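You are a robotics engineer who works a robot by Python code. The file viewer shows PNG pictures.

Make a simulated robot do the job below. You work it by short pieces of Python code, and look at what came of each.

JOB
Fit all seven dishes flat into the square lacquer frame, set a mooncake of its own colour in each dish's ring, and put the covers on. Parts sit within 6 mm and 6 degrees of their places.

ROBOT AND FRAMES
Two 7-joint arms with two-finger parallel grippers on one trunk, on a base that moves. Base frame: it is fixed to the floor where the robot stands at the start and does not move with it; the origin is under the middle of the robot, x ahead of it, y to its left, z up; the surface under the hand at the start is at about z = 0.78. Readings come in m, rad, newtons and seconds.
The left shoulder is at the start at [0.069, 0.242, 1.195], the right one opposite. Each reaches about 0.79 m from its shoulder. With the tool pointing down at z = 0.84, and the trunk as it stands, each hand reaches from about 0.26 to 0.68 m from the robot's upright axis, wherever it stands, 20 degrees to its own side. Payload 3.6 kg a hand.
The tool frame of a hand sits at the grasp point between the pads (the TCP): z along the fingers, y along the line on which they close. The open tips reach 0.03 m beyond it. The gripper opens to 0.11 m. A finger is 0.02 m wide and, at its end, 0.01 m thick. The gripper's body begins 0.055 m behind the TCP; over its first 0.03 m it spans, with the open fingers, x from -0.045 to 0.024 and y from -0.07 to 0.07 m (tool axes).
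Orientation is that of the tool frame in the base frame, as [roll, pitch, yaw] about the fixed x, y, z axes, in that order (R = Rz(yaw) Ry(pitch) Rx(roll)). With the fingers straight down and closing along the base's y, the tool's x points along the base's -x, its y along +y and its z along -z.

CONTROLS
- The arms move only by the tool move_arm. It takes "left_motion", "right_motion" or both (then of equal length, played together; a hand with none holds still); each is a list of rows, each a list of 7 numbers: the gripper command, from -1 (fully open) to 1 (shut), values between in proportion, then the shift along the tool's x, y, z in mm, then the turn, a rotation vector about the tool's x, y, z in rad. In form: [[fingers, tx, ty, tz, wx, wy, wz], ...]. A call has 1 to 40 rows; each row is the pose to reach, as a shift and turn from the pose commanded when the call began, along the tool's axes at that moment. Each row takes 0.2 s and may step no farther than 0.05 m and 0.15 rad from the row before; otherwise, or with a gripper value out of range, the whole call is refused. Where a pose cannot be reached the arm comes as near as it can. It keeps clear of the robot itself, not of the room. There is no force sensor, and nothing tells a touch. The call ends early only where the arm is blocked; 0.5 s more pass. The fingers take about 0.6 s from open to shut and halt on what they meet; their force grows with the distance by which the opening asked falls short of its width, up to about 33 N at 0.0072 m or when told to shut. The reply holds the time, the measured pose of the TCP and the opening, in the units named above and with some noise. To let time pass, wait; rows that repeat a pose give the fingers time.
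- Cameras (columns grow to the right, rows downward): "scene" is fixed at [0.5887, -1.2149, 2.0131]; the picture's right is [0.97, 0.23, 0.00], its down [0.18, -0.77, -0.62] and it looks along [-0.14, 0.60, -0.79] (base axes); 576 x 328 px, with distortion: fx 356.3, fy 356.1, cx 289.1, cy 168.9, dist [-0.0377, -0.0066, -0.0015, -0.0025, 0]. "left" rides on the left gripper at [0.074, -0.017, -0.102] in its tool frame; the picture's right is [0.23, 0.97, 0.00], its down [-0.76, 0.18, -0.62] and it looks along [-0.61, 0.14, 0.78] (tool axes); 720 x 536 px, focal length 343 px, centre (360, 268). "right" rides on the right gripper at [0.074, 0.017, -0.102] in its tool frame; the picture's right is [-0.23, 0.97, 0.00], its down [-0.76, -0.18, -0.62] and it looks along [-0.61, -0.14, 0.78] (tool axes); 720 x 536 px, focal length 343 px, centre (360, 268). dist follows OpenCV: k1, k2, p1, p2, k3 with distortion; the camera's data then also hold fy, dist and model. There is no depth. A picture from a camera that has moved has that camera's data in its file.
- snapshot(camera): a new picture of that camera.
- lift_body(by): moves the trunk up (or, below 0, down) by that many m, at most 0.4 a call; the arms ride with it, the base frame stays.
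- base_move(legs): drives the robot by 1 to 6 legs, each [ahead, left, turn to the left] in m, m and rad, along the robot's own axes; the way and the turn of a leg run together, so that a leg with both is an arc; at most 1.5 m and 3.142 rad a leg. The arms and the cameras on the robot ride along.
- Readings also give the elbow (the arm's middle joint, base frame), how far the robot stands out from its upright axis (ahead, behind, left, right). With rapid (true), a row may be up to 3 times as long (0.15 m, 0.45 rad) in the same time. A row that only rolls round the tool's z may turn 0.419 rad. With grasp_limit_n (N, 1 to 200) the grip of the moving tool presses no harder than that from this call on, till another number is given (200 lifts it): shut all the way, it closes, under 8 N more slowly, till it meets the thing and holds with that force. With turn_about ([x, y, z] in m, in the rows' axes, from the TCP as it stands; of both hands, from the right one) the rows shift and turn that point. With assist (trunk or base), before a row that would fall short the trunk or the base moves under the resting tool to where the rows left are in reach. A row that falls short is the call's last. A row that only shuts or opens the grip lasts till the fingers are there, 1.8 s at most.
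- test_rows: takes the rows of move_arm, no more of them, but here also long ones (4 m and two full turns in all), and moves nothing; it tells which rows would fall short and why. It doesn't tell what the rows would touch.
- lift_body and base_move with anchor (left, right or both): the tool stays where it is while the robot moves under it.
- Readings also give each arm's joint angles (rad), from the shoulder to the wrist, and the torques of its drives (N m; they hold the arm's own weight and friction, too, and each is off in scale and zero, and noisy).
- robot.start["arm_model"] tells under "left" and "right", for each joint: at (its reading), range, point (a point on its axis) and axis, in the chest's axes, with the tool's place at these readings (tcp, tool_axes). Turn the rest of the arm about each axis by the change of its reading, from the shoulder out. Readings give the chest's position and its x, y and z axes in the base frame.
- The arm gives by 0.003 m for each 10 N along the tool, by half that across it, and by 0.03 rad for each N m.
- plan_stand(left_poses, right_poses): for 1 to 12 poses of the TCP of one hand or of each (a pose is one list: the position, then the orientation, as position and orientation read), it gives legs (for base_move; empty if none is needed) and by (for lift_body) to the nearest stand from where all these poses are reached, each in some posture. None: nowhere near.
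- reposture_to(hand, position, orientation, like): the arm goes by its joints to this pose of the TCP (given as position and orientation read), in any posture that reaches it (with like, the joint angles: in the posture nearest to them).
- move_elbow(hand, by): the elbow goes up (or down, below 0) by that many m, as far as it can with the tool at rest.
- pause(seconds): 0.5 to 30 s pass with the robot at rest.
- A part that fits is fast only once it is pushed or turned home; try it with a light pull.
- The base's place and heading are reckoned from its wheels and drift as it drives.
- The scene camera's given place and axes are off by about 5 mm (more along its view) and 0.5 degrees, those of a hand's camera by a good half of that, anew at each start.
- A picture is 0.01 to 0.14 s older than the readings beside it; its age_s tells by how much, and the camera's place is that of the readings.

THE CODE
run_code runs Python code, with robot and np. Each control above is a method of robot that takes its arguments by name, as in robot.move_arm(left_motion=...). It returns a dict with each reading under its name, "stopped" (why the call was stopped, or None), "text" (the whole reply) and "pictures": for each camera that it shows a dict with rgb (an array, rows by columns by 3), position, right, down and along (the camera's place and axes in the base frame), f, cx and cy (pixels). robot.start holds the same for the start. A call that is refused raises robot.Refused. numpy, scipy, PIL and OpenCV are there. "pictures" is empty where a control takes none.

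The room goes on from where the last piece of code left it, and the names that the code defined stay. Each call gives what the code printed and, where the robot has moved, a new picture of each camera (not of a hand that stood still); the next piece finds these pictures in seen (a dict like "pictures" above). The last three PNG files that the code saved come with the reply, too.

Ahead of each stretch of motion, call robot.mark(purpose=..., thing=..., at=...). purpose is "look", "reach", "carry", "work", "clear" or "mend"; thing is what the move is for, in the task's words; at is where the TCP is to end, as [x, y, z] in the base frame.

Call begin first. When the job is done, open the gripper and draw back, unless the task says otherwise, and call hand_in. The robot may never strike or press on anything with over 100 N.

Request:
begin()

```text
The code runs in /workdir/runs/start0.
time: 0.0
left_position: [0.3488, -0.0133, 1.1271]
left_orientation: [-3.141, 0.001, -3.141]
left_width: 0.1101
left_joint angles: [2.213, 0.199, -1.658, 1.899, 2.574, -1.724, 2.175]
left_joint torques: [10.34, 1.71, 6.29, -3.24, 0.08, 0.1, -0.15]
left_elbow: [0.3448, 0.2763, 1.3448]
right_position: [0.22, -0.5643, 1.1256]
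right_orientation: [3.141, 0.0, -3.141]
right_width: 0.1103
right_joint angles: [1.602, 0.283, 1.108, 1.991, 0.164, 2.861, -0.431]
right_joint torques: [10.92, 1.56, -7.23, 0.95, -0.16, 0.0, -0.03]
right_elbow: [0.3634, -0.3537, 1.1759]
trunk travel left (down, up): [-0.311, 0.452]
robot x, y, heading: [-0.0016, 0.0028, 0.0]
stands out: [0.435, 0.27, 0.33, 0.635]
chest position: [0.0494, -0.0003, 1.1979]
chest axes: [[0.9904, 0.0, -0.1381], [0.0, 1.0, 0.0002], [0.1381, -0.0002, 0.9904]]
at 0 s; pictures: scene, right, left
```

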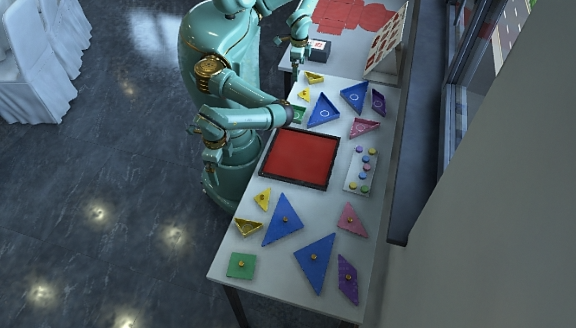

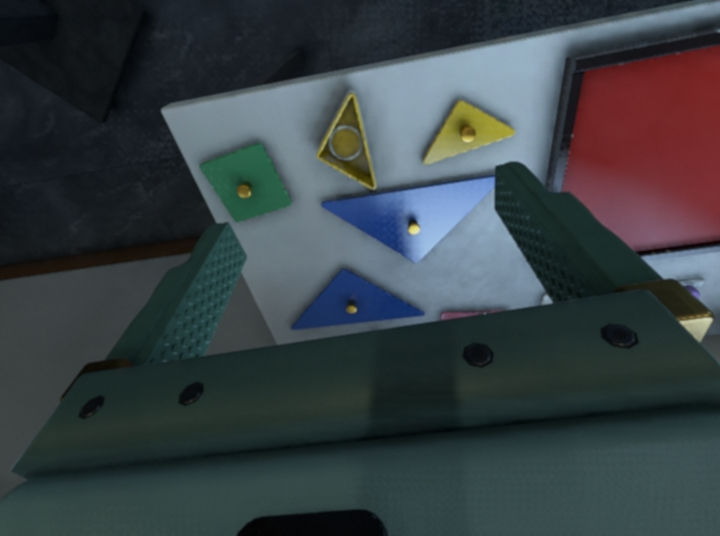

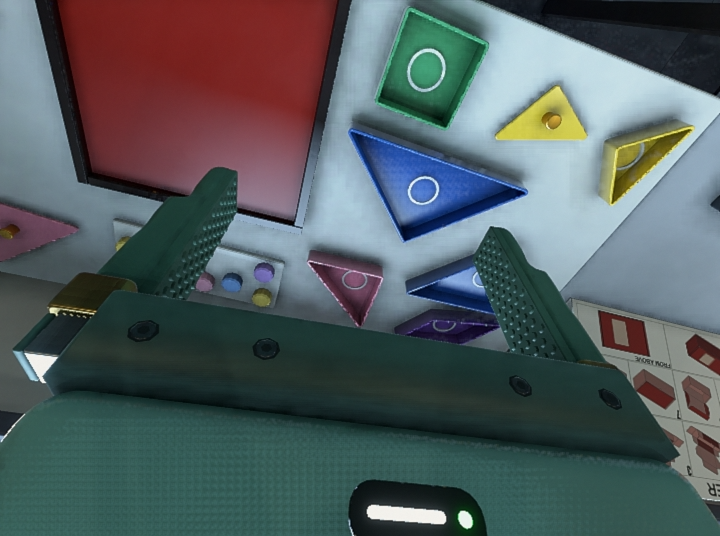

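```python
import numpy as np, cv2, json
from PIL import Image
S=robot.start
print(S.keys())
for k,v in S['pictures'].items():
    print(k,{a:(b if a!='rgb' else b.shape) for a,b in v.items()})
print(S['arm_model'])
def save(img,name,scale=1,crop=None):
    a=img
    if crop: a=a[crop[1]:crop[3],crop[0]:crop[2]]
    a=cv2.resize(a,None,fx=scale,fy=scale,interpolation=cv2.INTER_CUBIC)
    Image.fromarray(a).save(name)
save(S['pictures']['scene']['rgb'],'s0.png',5,(190,40,420,328))
save(S['pictures']['left']['rgb'],'l0.png',2)
save(S['pictures']['right']['rgb'],'r0.png',2)
```

```text
dict_keys(['stopped', 'text', 'time', 'left_position', 'left_orientation', 'left_width', 'left_joint angles', 'left_joint torques', 'left_elbow', 'right_position', 'right_orientation', 'right_width', 'right_joint angles', 'right_joint torques', 'right_elbow', 'trunk travel left (down, up)', 'robot x, y, heading', 'stands out', 'chest position', 'chest axes', 'pictures', 'arm_model'])
scene {'position': array([ 0.5887, -1.2149,  2.0131]), 'right': array([0.9733, 0.2295, 0.    ]), 'down': array([ 0.1806, -0.7657, -0.6173]), 'along': array([-0.1417,  0.6008, -0.7867]), 'f': 356.3, 'cx': 289.1, 'cy': 168.9, 'fy': 356.1, 'dist': array([-0.0377, -0.0066, -0.0015, -0.0025,  0.    ]), 'model': 'radial', 'age_s': 0.086, 'rgb': (328, 576, 3)}
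right {'position': array([ 0.145 , -0.5461,  1.2278]), 'right': array([ 2.300e-01,  9.732e-01, -6.000e-04]), 'down': array([ 0.7613, -0.1795,  0.6231]), 'along': array([ 0.6063, -0.1438, -0.7822]), 'f': 343.0, 'cx': 360.0, 'cy': 268.0, 'age_s': 0.033, 'rgb': (536, 720, 3)}
left {'position': array([ 0.2741, -0.0308,  1.2288]), 'right': array([-2.279e-01,  9.737e-01,  9.000e-04]), 'down': array([0.7618, 0.1777, 0.623 ]), 'along': array([ 0.6063,  0.1426, -0.7823]), 'f': 343.0, 'cx': 360.0, 'cy': 268.0, 'age_s': 0.018, 'rgb': (536, 720, 3)}
{'left': {'at': [2.2129, 0.19827, -1.65894, 1.89909, 2.57523, -1.72439, 2.17451], 'range': [[-1.15192, 2.96706], [-0.40143, 2.56563], [-2.56563, 2.56563], [0.03491, 2.51327], [-2.86234, 2.86234], [-2.86234, 2.86234], [-3.00197, 3.00197]], 'point': [[0.0194, 0.1739, 0.0002], [0.0194, 0.2419, 0.0002], [0.0929, 0.2604, 0.0551], [0.2704, 0.2749, 0.1848], [0.289, 0.1801, 0.1882], [0.2783, -0.0134, 0.1598], [0.2859, -0.0133, 0.1054]], 'axis': [[0.0, -1.0, 0.0002], [-0.5993, 0.0002, 0.8005], [-0.7849, -0.197, -0.5875], [0.5831, 0.0861, -0.8078], [0.0546, 0.988, 0.1446], [-0.7754, 0.4909, 0.3971], [-0.1379, -0.0002, 0.9904]], 'slides': [False, False, False, False, False, False, False], 'tcp': [0.3045, -0.0133, -0.0283], 'tool_axes': [[-0.9904, -0.0007, -0.1379], [-0.0008, 1.0, 0.0001], [0.1379, 0.0002, -0.9904]]}, 'right': {'at': [1.60291, 0.28239, 1.10881, 1.99194, 0.16354, 2.8599, -0.43127], 'range': [[-1.15192, 2.96706], [-0.40143, 2.56563], [-2.56563, 2.56563], [0.03491, 2.51327], [-2.86234, 2.86234], [-2.86234, 2.86234], [-3.00197, 3.00197]], 'point': [[0.0194, -0.1735, 0.0002], [0.0194, -0.2415, 0.0002], [0.1092, -0.2676, 0.0032], [0.3112, -0.3535, 0.0228], [0.2752, -0.4329, 0.0644], [0.1512, -0.5643, 0.1401], [0.1588, -0.5643, 0.0857]], 'axis':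 [[0.0, -1.0, 0.0002], [0.0326, -0.0002, -0.9995], [0.9599, -0.2786, 0.0313], [-0.095, -0.4283, -0.8987], [-0.6331, -0.6707, 0.3865], [-0.2895, -0.7867, -0.5452], [0.1381, -0.0002, -0.9904]], 'slides': [False, False, False, False, False, False, False], 'tcp': [0.1775, -0.5643, -0.048], 'tool_axes': [[-0.9904, 0.0001, -0.1381], [0.0002, 1.0, -0.0002], [0.1381, -0.0002, -0.9904]]}}
at 0 s; pictures: s0.png, l0.png, r0.png
```

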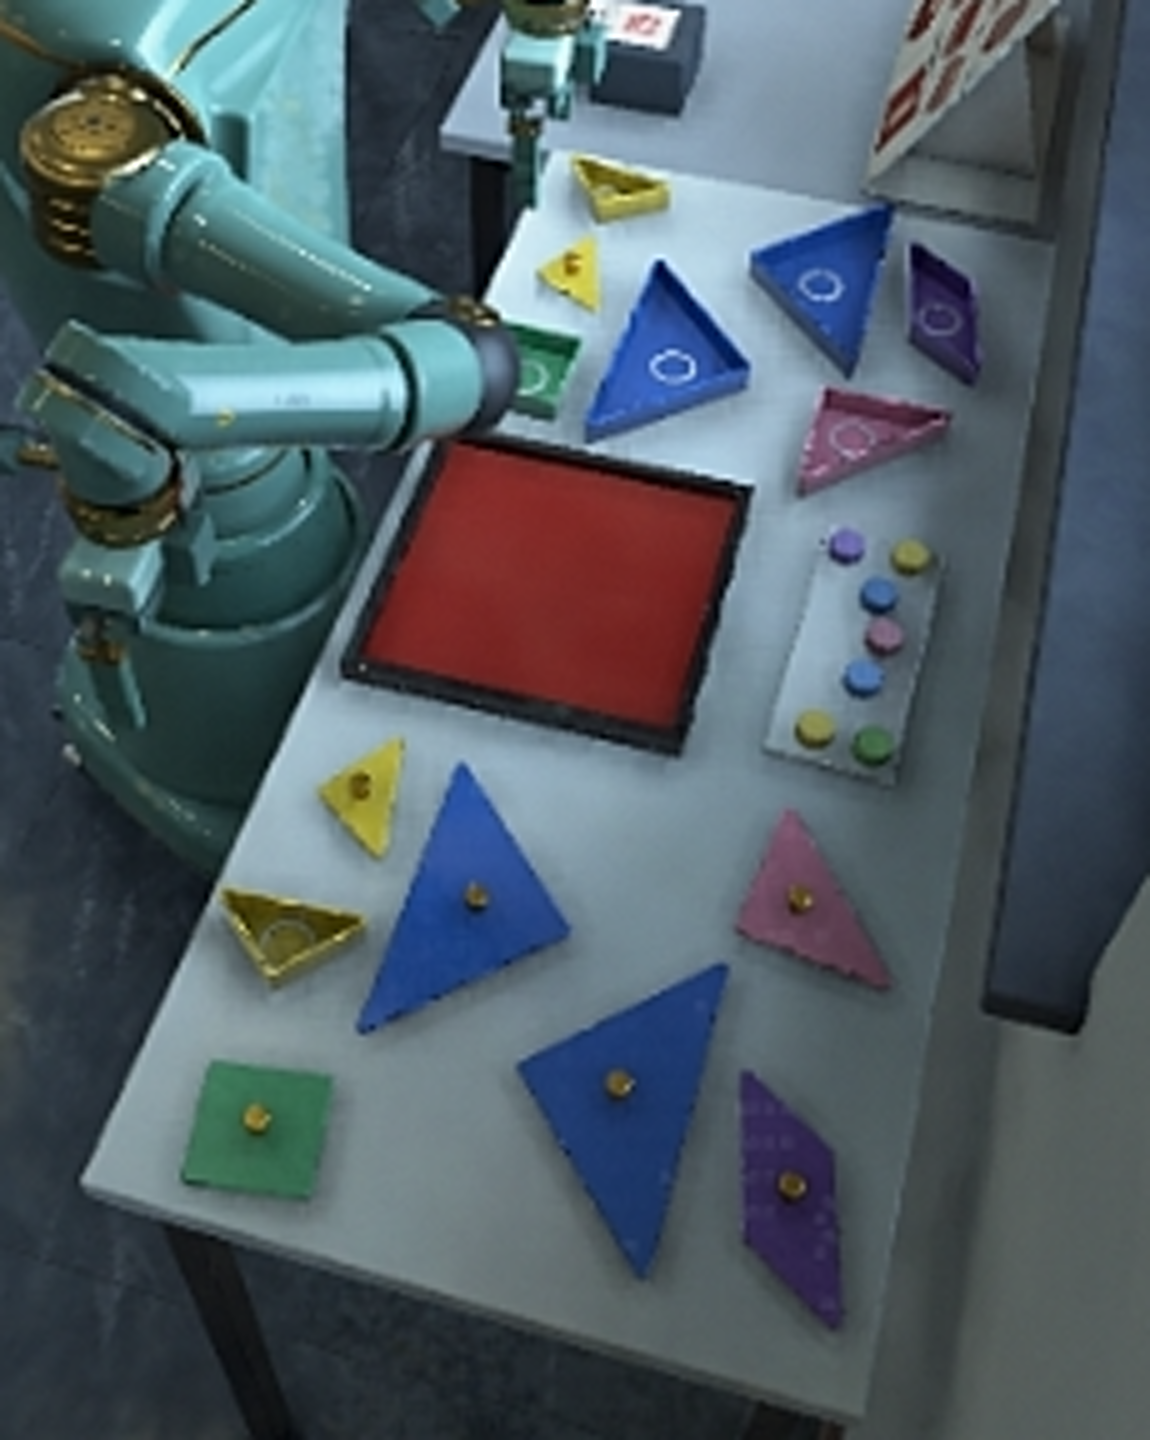

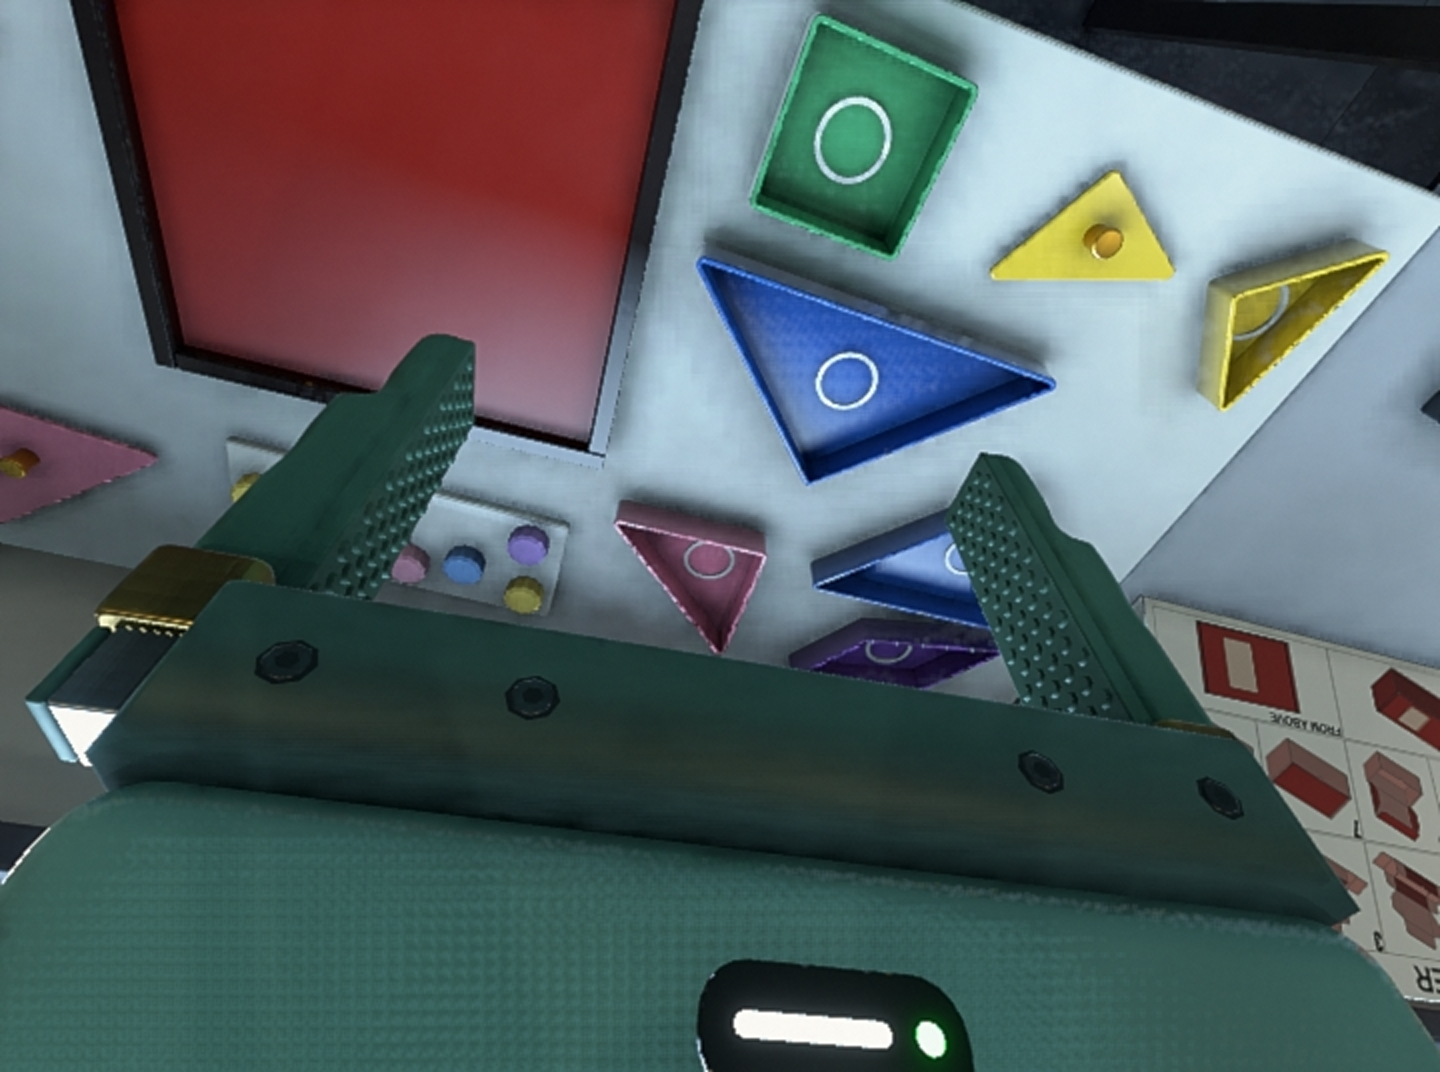

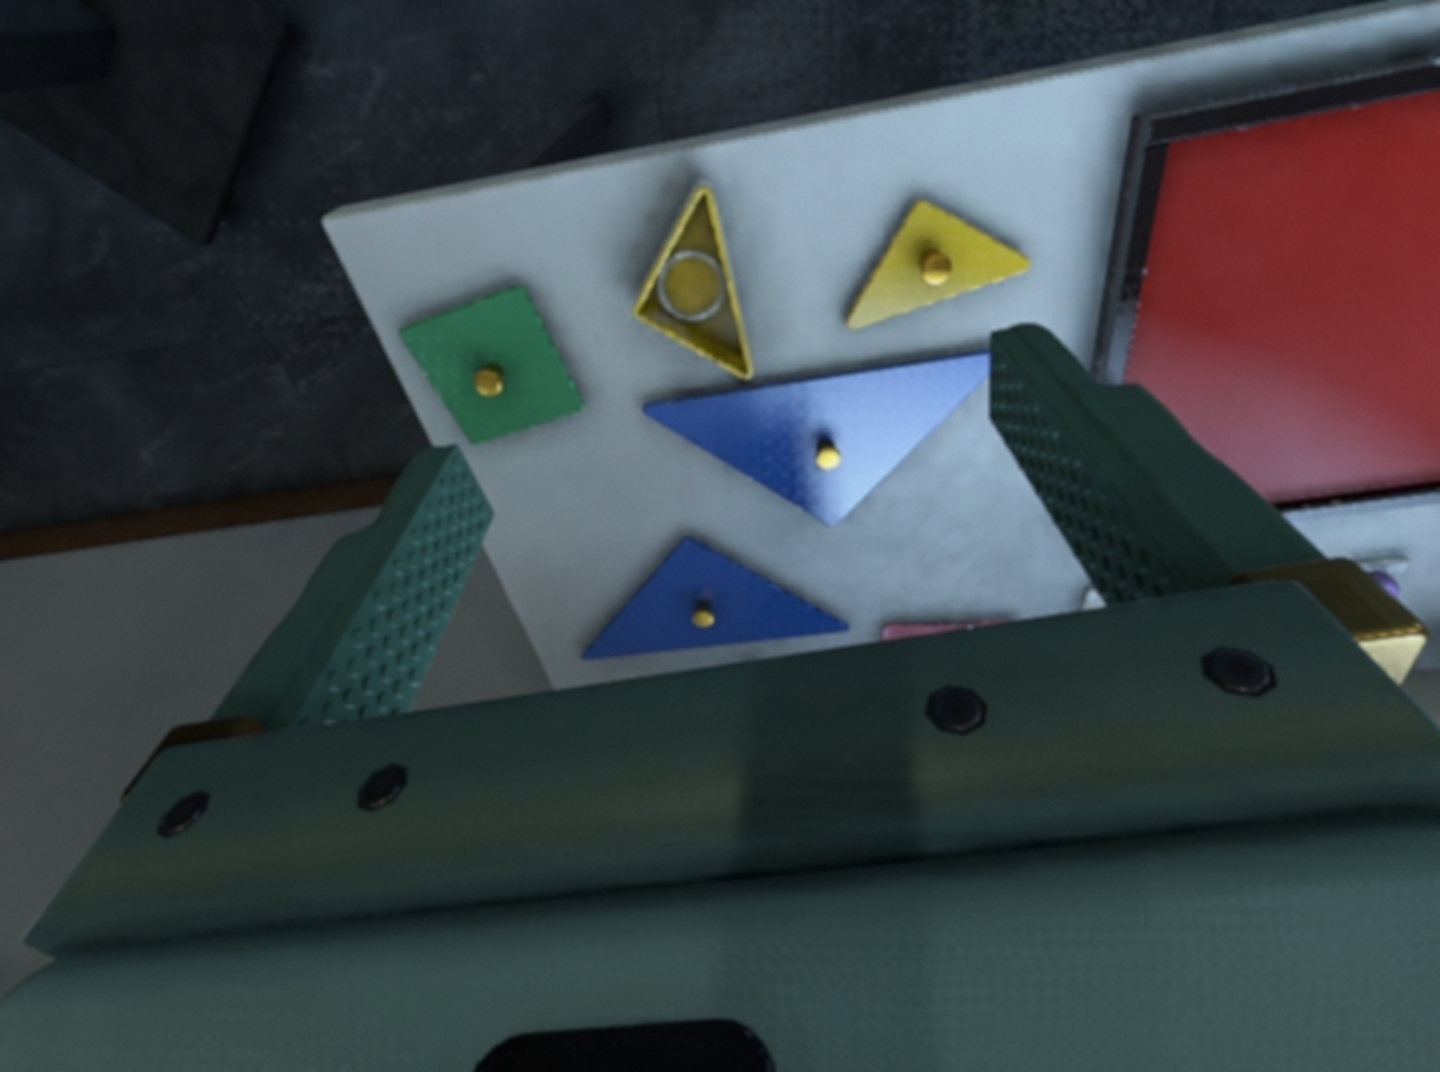

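```python
from scipy.spatial.transform import Rotation as Rot
from scipy.optimize import least_squares
def camR(c): 
    M=np.array([c['right'],c['down'],c['along']],float)
    U,_,Vt=np.linalg.svd(M); return U@Vt
def proj(c,P):
    P=np.asarray(P,float); sh=P.shape[:-1]
    q=(P.reshape(-1,3)-np.array(c['position']))@camR(c).T
    x=q[:,0]/q[:,2]; y=q[:,1]/q[:,2]
    if 'dist' in c and c['dist'] is not None:
        k1,k2,p1,p2,k3=c['dist']; r2=x*x+y*y
        f=1+k1*r2+k2*r2**2+k3*r2**3
        x,y=x*f+2*p1*x*y+p2*(r2+2*x*x), y*f+p1*(r2+2*y*y)+2*p2*x*y
    uv=np.stack([c['f']*x+c['cx'],c.get('fy',c['f'])*y+c['cy']],-1)
    uv[q[:,2]<=0]=-1e4
    return uv.reshape(sh+(2,))
def ray(c,uv):
    uv=np.asarray(uv,float).reshape(-1,2)
    if 'dist' in c and c['dist'] is not None:
        K=np.array([[c['f'],0,c['cx']],[0,c.get('fy',c['f']),c['cy']],[0,0,1]])
        n=cv2.undistortPoints(uv.reshape(-1,1,2),K,np.array(c['dist'],float)).reshape(-1,2)
    else:
        n=(uv-[c['cx'],c['cy']])/c['f']
    d=np.c_[n,np.ones(len(n))]@camR(c)
    return d/np.linalg.norm(d,axis=1)[:,None]
def back(c,uv,z):
    d=ray(c,uv); p=np.array(c['position'])
    return p+d*((z-p[2])/d[:,2])[:,None]
def ortho(c,z,xr,yr,res=0.001,grid=0.05,img=None):
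    # picture: up=+x, left=+y
    xs=np.arange(xr[1],xr[0],-res); ys=np.arange(yr[1],yr[0],-res)
    X,Y=np.meshgrid(xs,ys,indexing='ij')
    uv=proj(c,np.stack([X,Y,np.full_like(X,z)],-1)).astype(np.float32)
    o=cv2.remap(c['rgb'] if img is None else img,uv[...,0],uv[...,1],cv2.INTER_CUBIC)
    o=np.ascontiguousarray(o)
    if grid:
        ov=o.copy()
        for x in np.arange(np.ceil(xr[0]/grid)*grid,xr[1],grid):
            r=int(round((xr[1]-x)/res)); cv2.line(ov,(0,r),(o.shape[1],r),(255,255,0),1); cv2.putText(o,'%.2f'%x,(2,r-2),0,0.4,(255,255,0),1)
        for y in np.arange(np.ceil(yr[0]/grid)*grid,yr[1],grid):
            r=int(round((yr[1]-y)/res)); cv2.line(ov,(r,0),(r,o.shape[0]),(255,255,0),1); cv2.putText(o,'%.2f'%y,(r+2,12),0,0.4,(255,255,0),1)
        o=cv2.addWeighted(o,0.75,ov,0.25,0)
    return o
P0=S['pictures']
for k in P0:
    Image.fromarray(ortho(P0[k],0.78,(0.15,0.9),(-0.8,0.65),0.001)).save('o_%s.png'%k)
```

```text
at 0 s; pictures: o_scene.png, o_right.png, o_left.png
```

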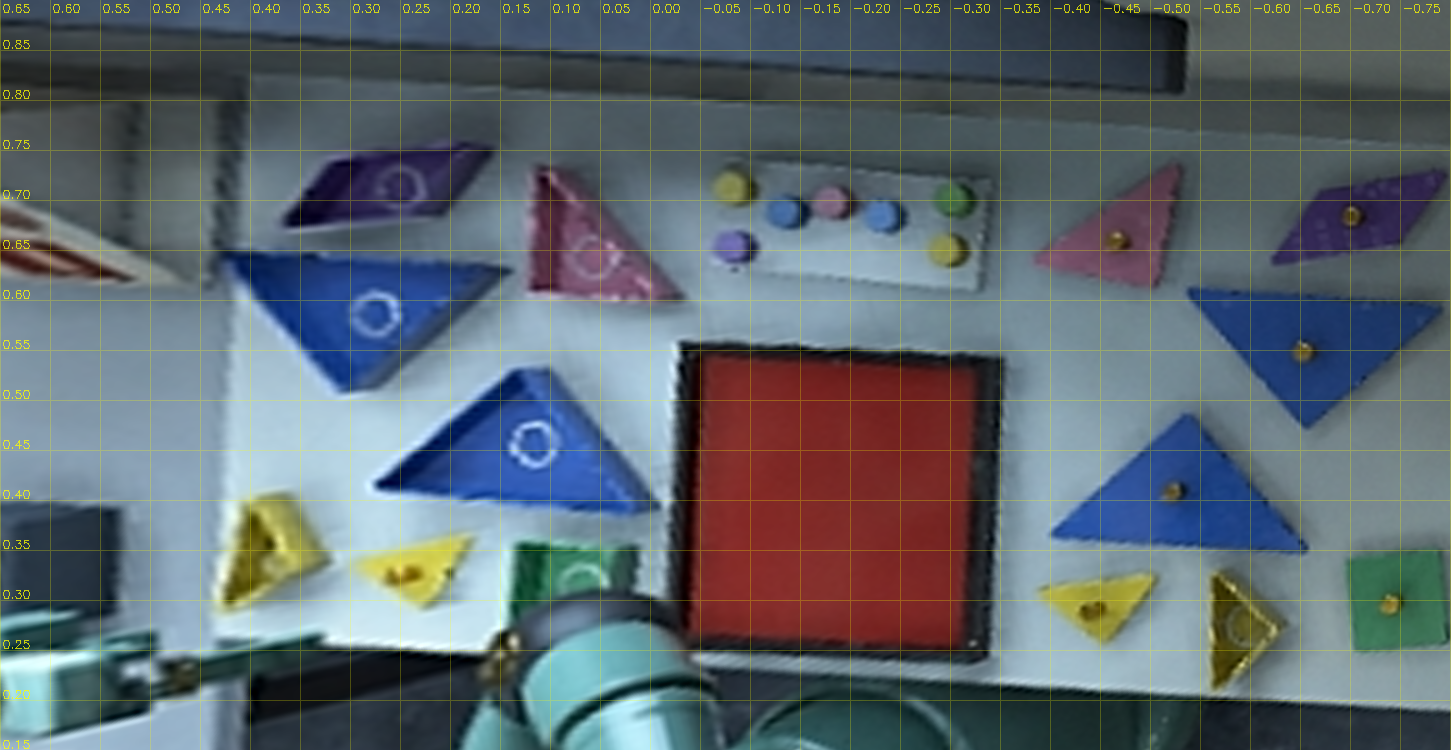

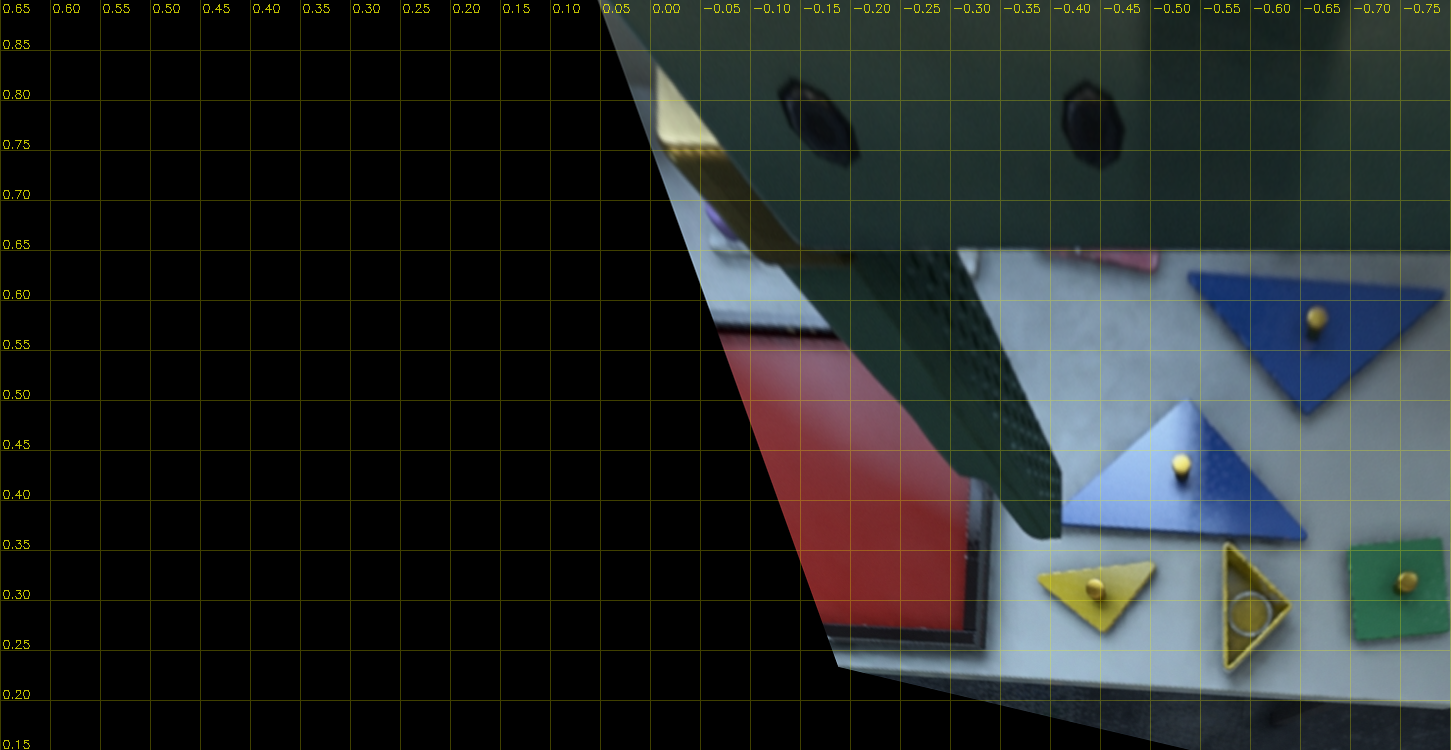

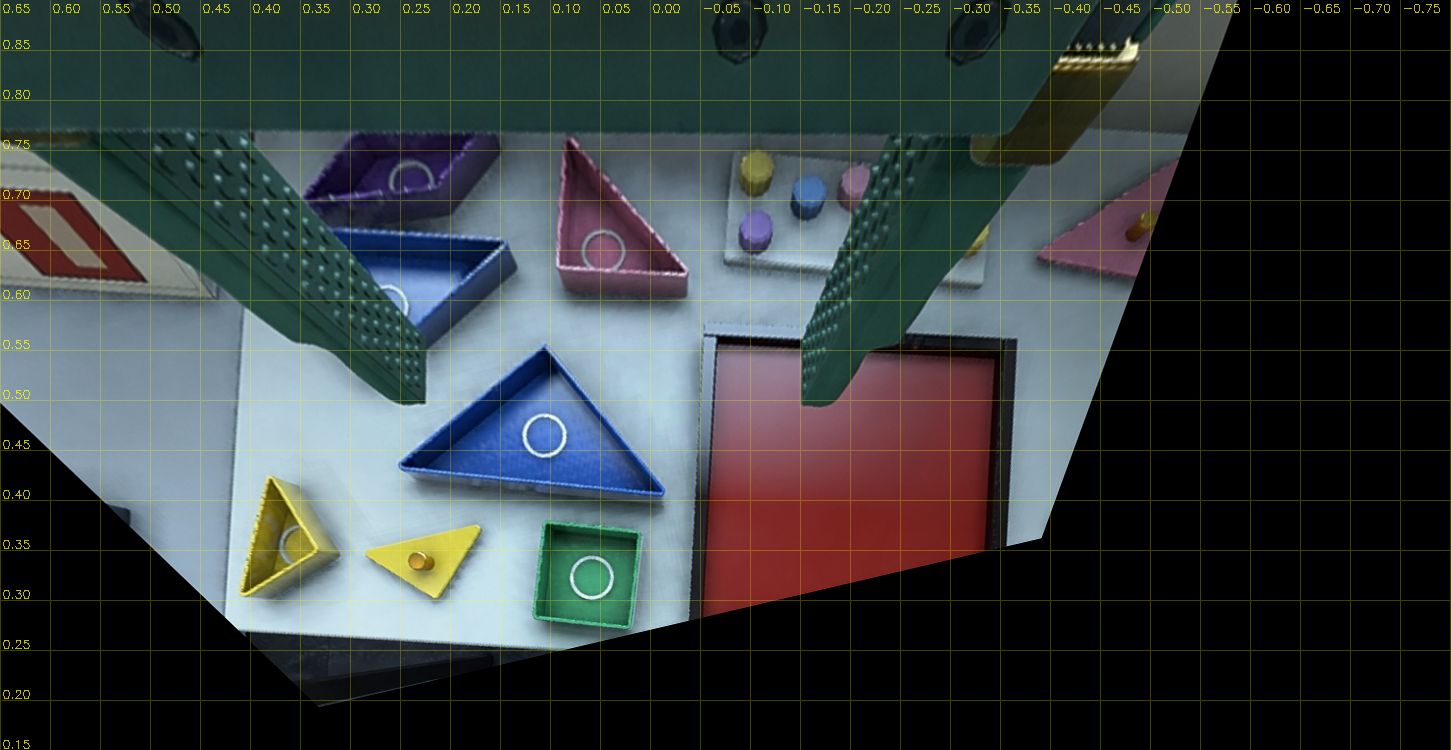

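```python
def snap(cam,n=1):
    ims=[];cs=[]
    for i in range(n):
        r=robot.snapshot(camera=cam); c=r['pictures'][cam]; ims.append(c['rgb'].astype(float)); cs.append(c)
    c=dict(cs[-1]); c['rgb']=np.clip(np.mean(ims,0)+0.5,0,255).astype(np.uint8)
    for k in ['position','right','down','along']: c[k]=np.mean([x[k] for x in cs],0)
    c['cam']=cam; c['r']={k:v for k,v in r.items() if k!='pictures'}
    c['spread']=np.std([x['position'] for x in cs],0)
    return c
A={k:snap(k,5) for k in ['scene','left','right']}
print(A['left']['r'])
for k in A: print(k,A[k]['position'],A[k]['spread'],A[k]['along'])
def zoom(c,crop,s,name,gamma=1.0,pts=None,lines=None):
    a=c['rgb'][crop[1]:crop[3],crop[0]:crop[2]]
    a=(255*(a/255.)**gamma).astype(np.uint8)
    a=np.ascontiguousarray(cv2.resize(a,None,fx=s,fy=s,interpolation=cv2.INTER_CUBIC))
    T=lambda uv:((np.asarray(uv)-[crop[0],crop[1]]+0.5)*s-0.5)
    st=10 if s>=5 else 20
    for u in range((crop[0]//st+1)*st,crop[2],st):
        x=int(T([u,0])[0]); cv2.line(a,(x,0),(x,6),(255,255,0),1); cv2.putText(a,str(u),(x-10,18),0,0.35,(255,255,0),1)
    for v in range((crop[1]//st+1)*st,crop[3],st):
        y=int(T([0,v])[1]); cv2.line(a,(0,y),(6,y),(255,255,0),1); cv2.putText(a,str(v),(8,y+4),0,0.35,(255,255,0),1)
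    if lines is not None:
        for L in lines:
            cv2.polylines(a,[np.round(T(L)*16).astype(np.int32)],False,(255,0,255),1,cv2.LINE_AA,4)
    if pts is not None:
        for p in pts: cv2.circle(a,tuple(np.round(T(p)*16).astype(int).tolist()),24,(255,255,0),-1,cv2.LINE_AA,4)
    Image.fromarray(a).save(name)
zoom(A['left'],(330,0,560,250),6,'a.png',0.8)
zoom(A['left'],(480,60,720,230),6,'b.png',0.8)
zoom(A['left'],(180,170,420,340),6,'c.png',0.7)
```

```text
{'stopped': None, 'text': 'taken', 'taken': ''}
scene [ 0.5887 -1.2149  2.0131] [0. 0. 0.] [-0.1417  0.6008 -0.7867]
left [ 0.2741 -0.0308  1.2288] [0. 0. 0.] [ 0.6063  0.1426 -0.7823]
right [ 0.145  -0.5461  1.2278] [0. 0. 0.] [ 0.6063 -0.1438 -0.7822]
at 0 s; pictures: a.png, b.png, c.png
```

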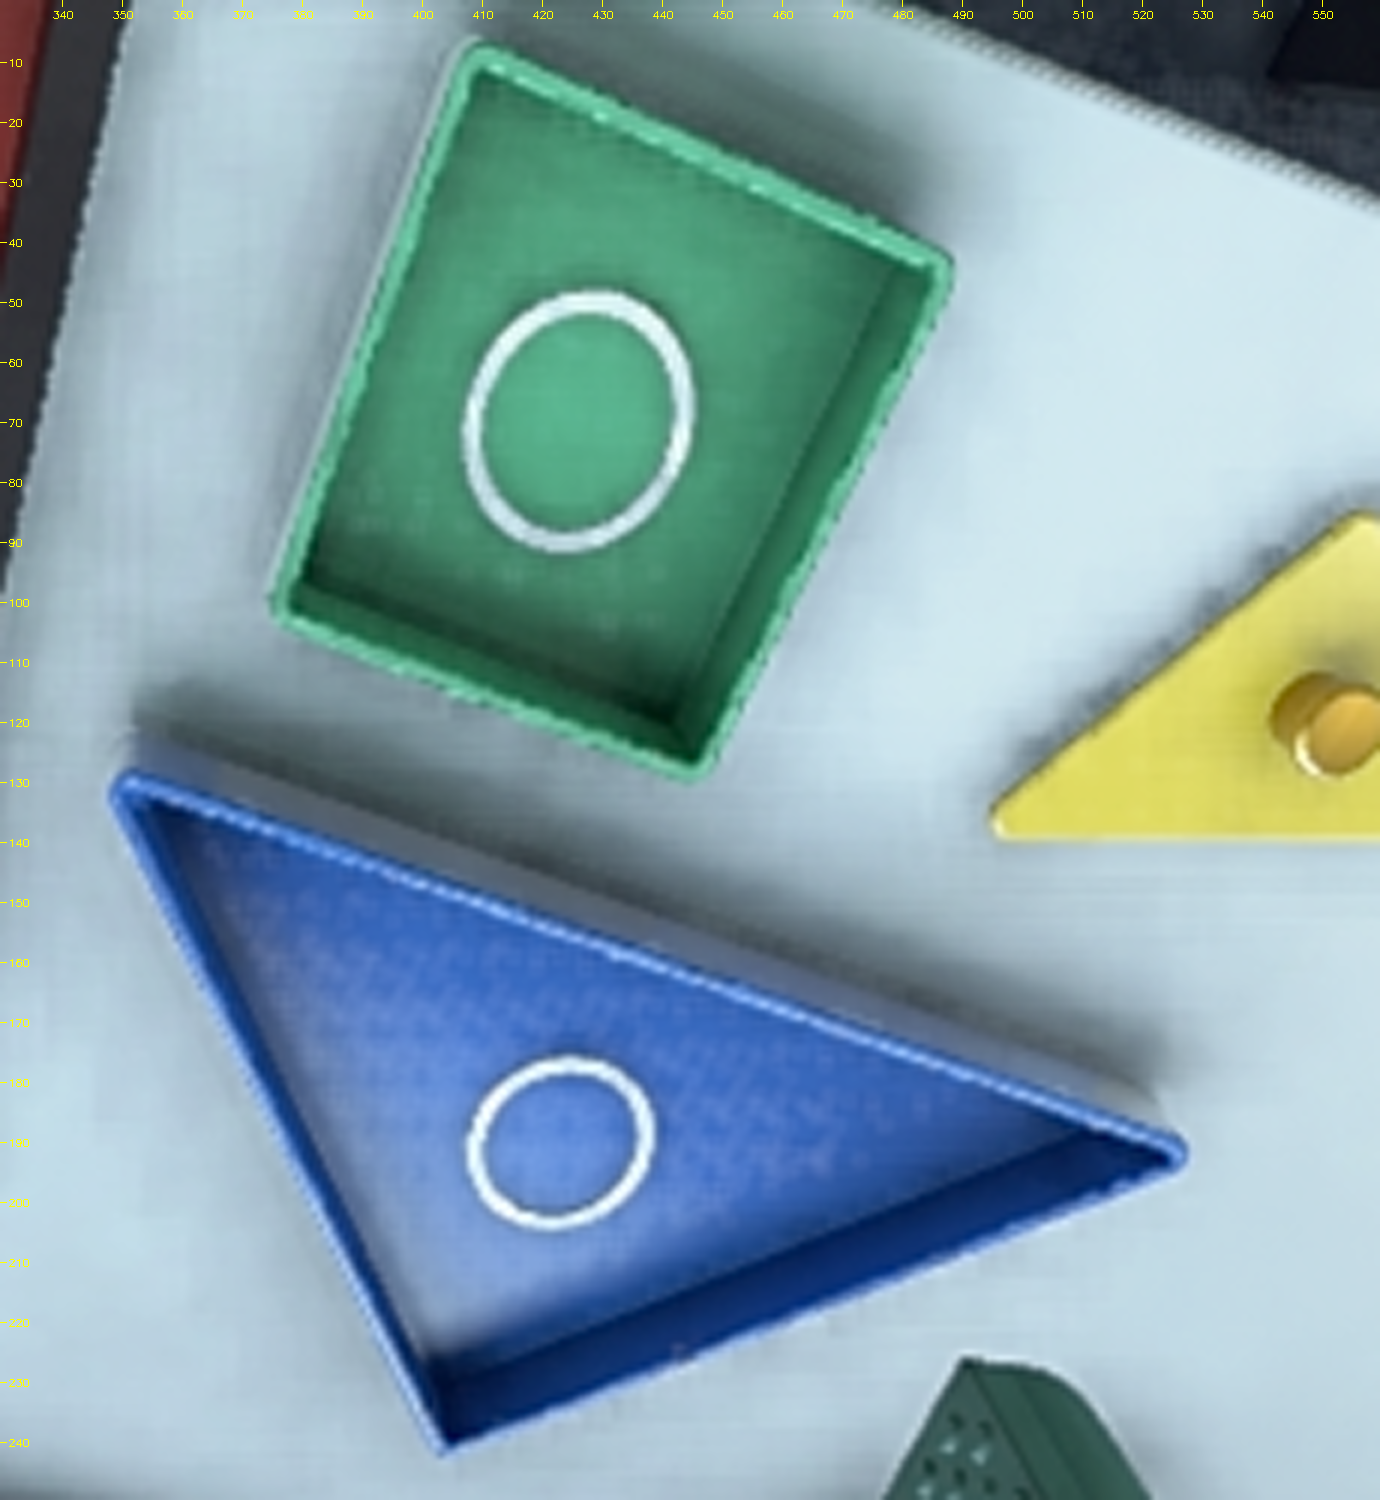

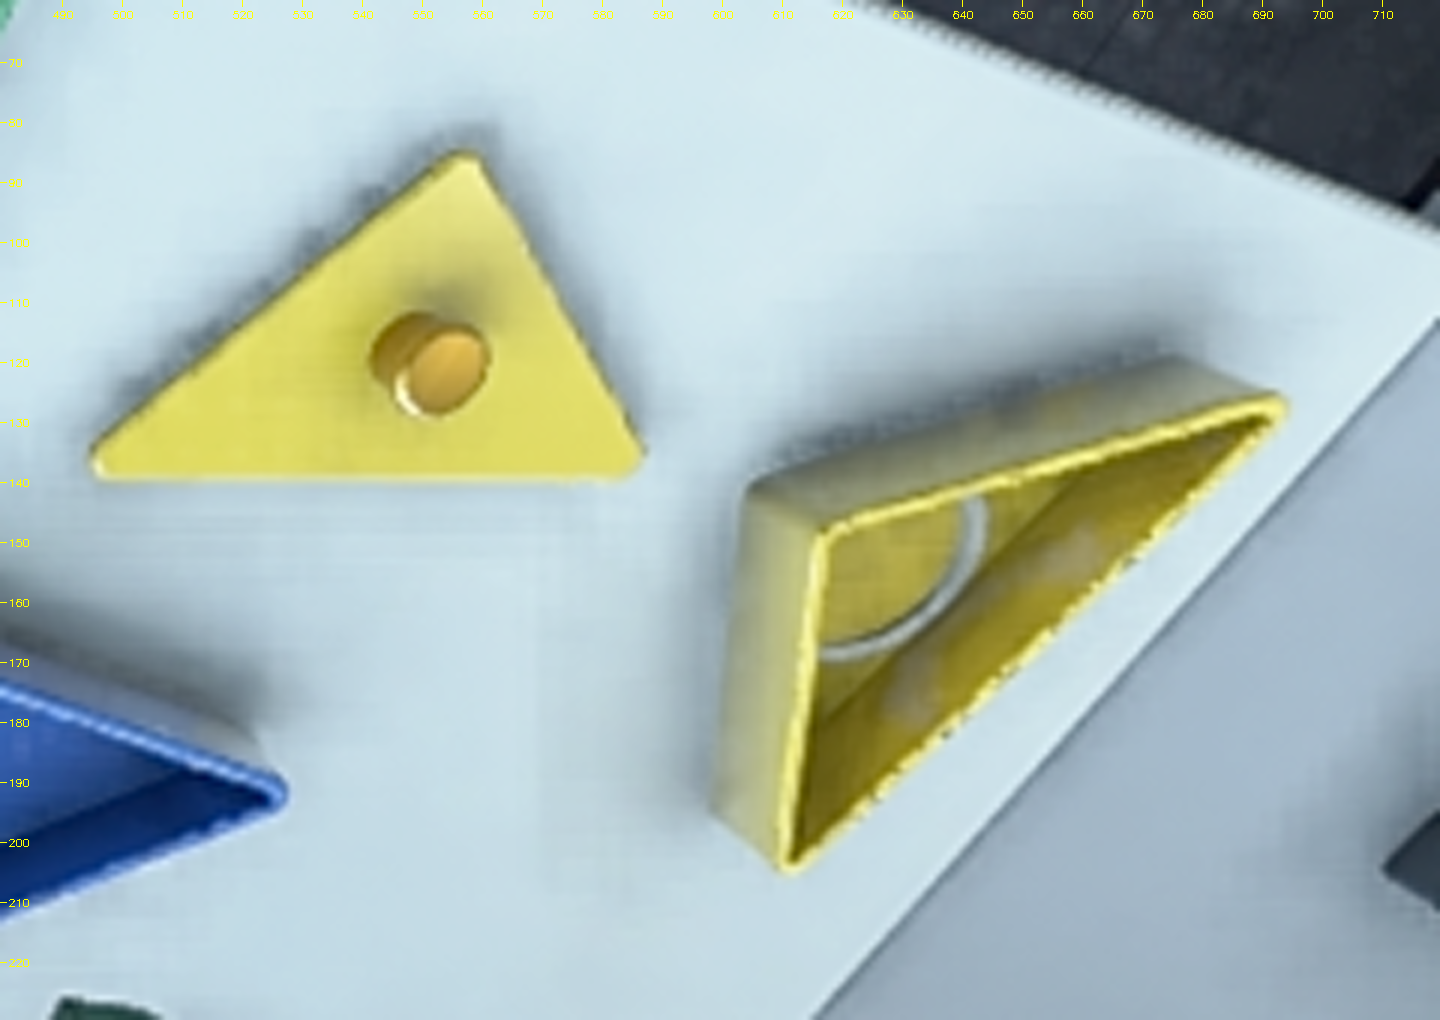

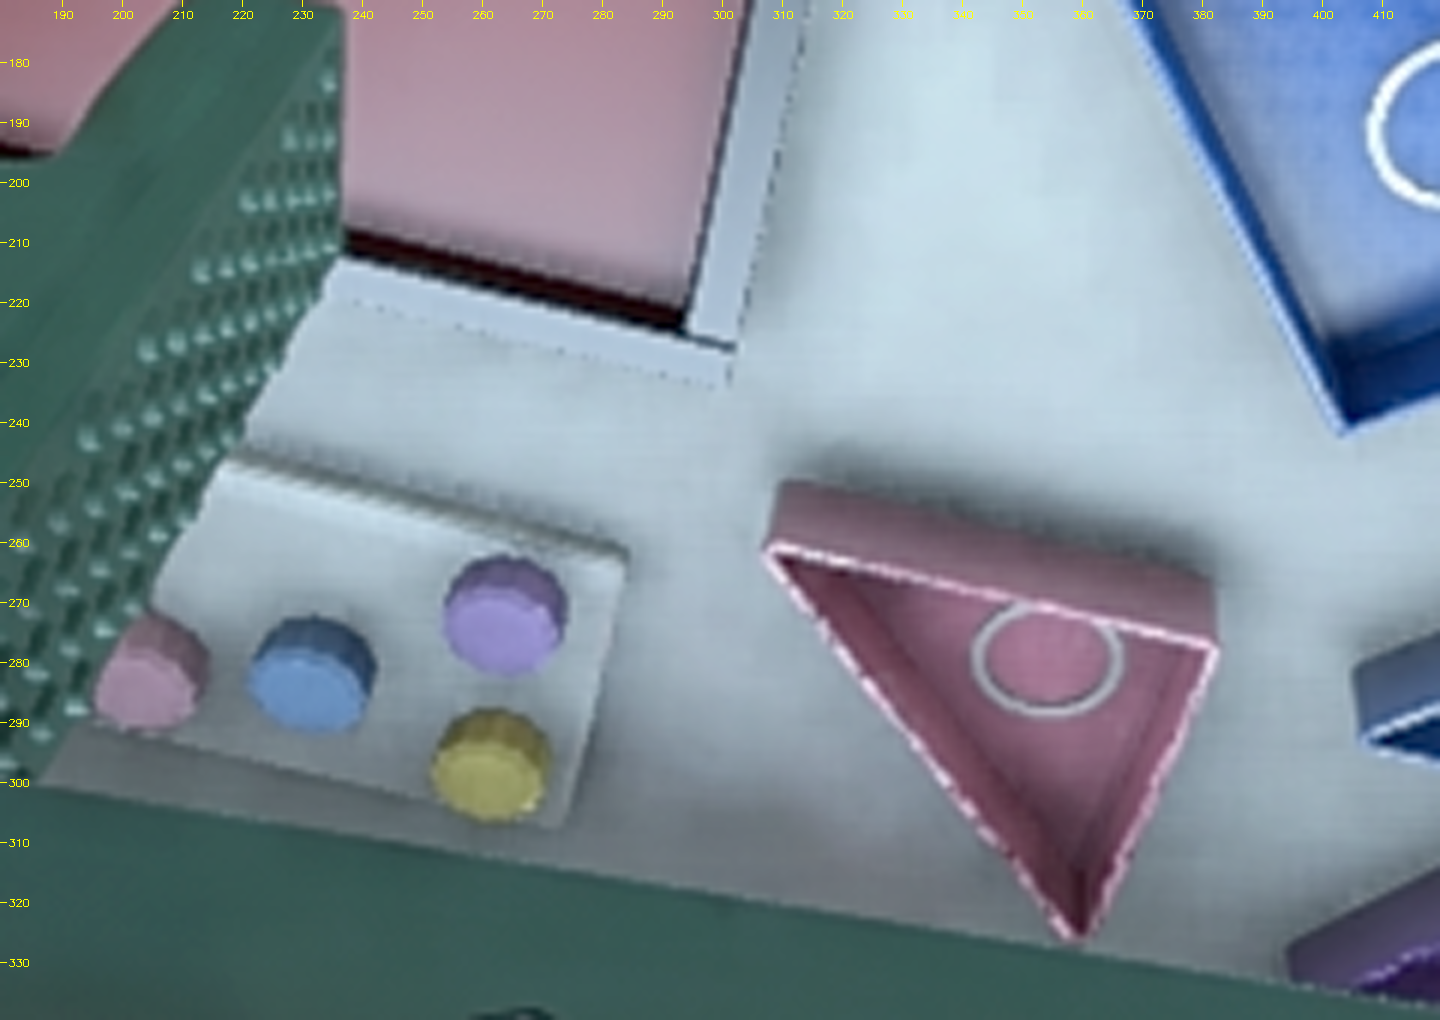

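```python
zoom(A['right'],(150,70,390,240),6,'a.png',0.7)
zoom(A['right'],(400,20,640,210),6,'b.png',0.6)
zoom(A['left'],(0,100,240,280),6,'c.png',0.6)
```

```text
at 0 s; pictures: a.png, b.png, c.png
```

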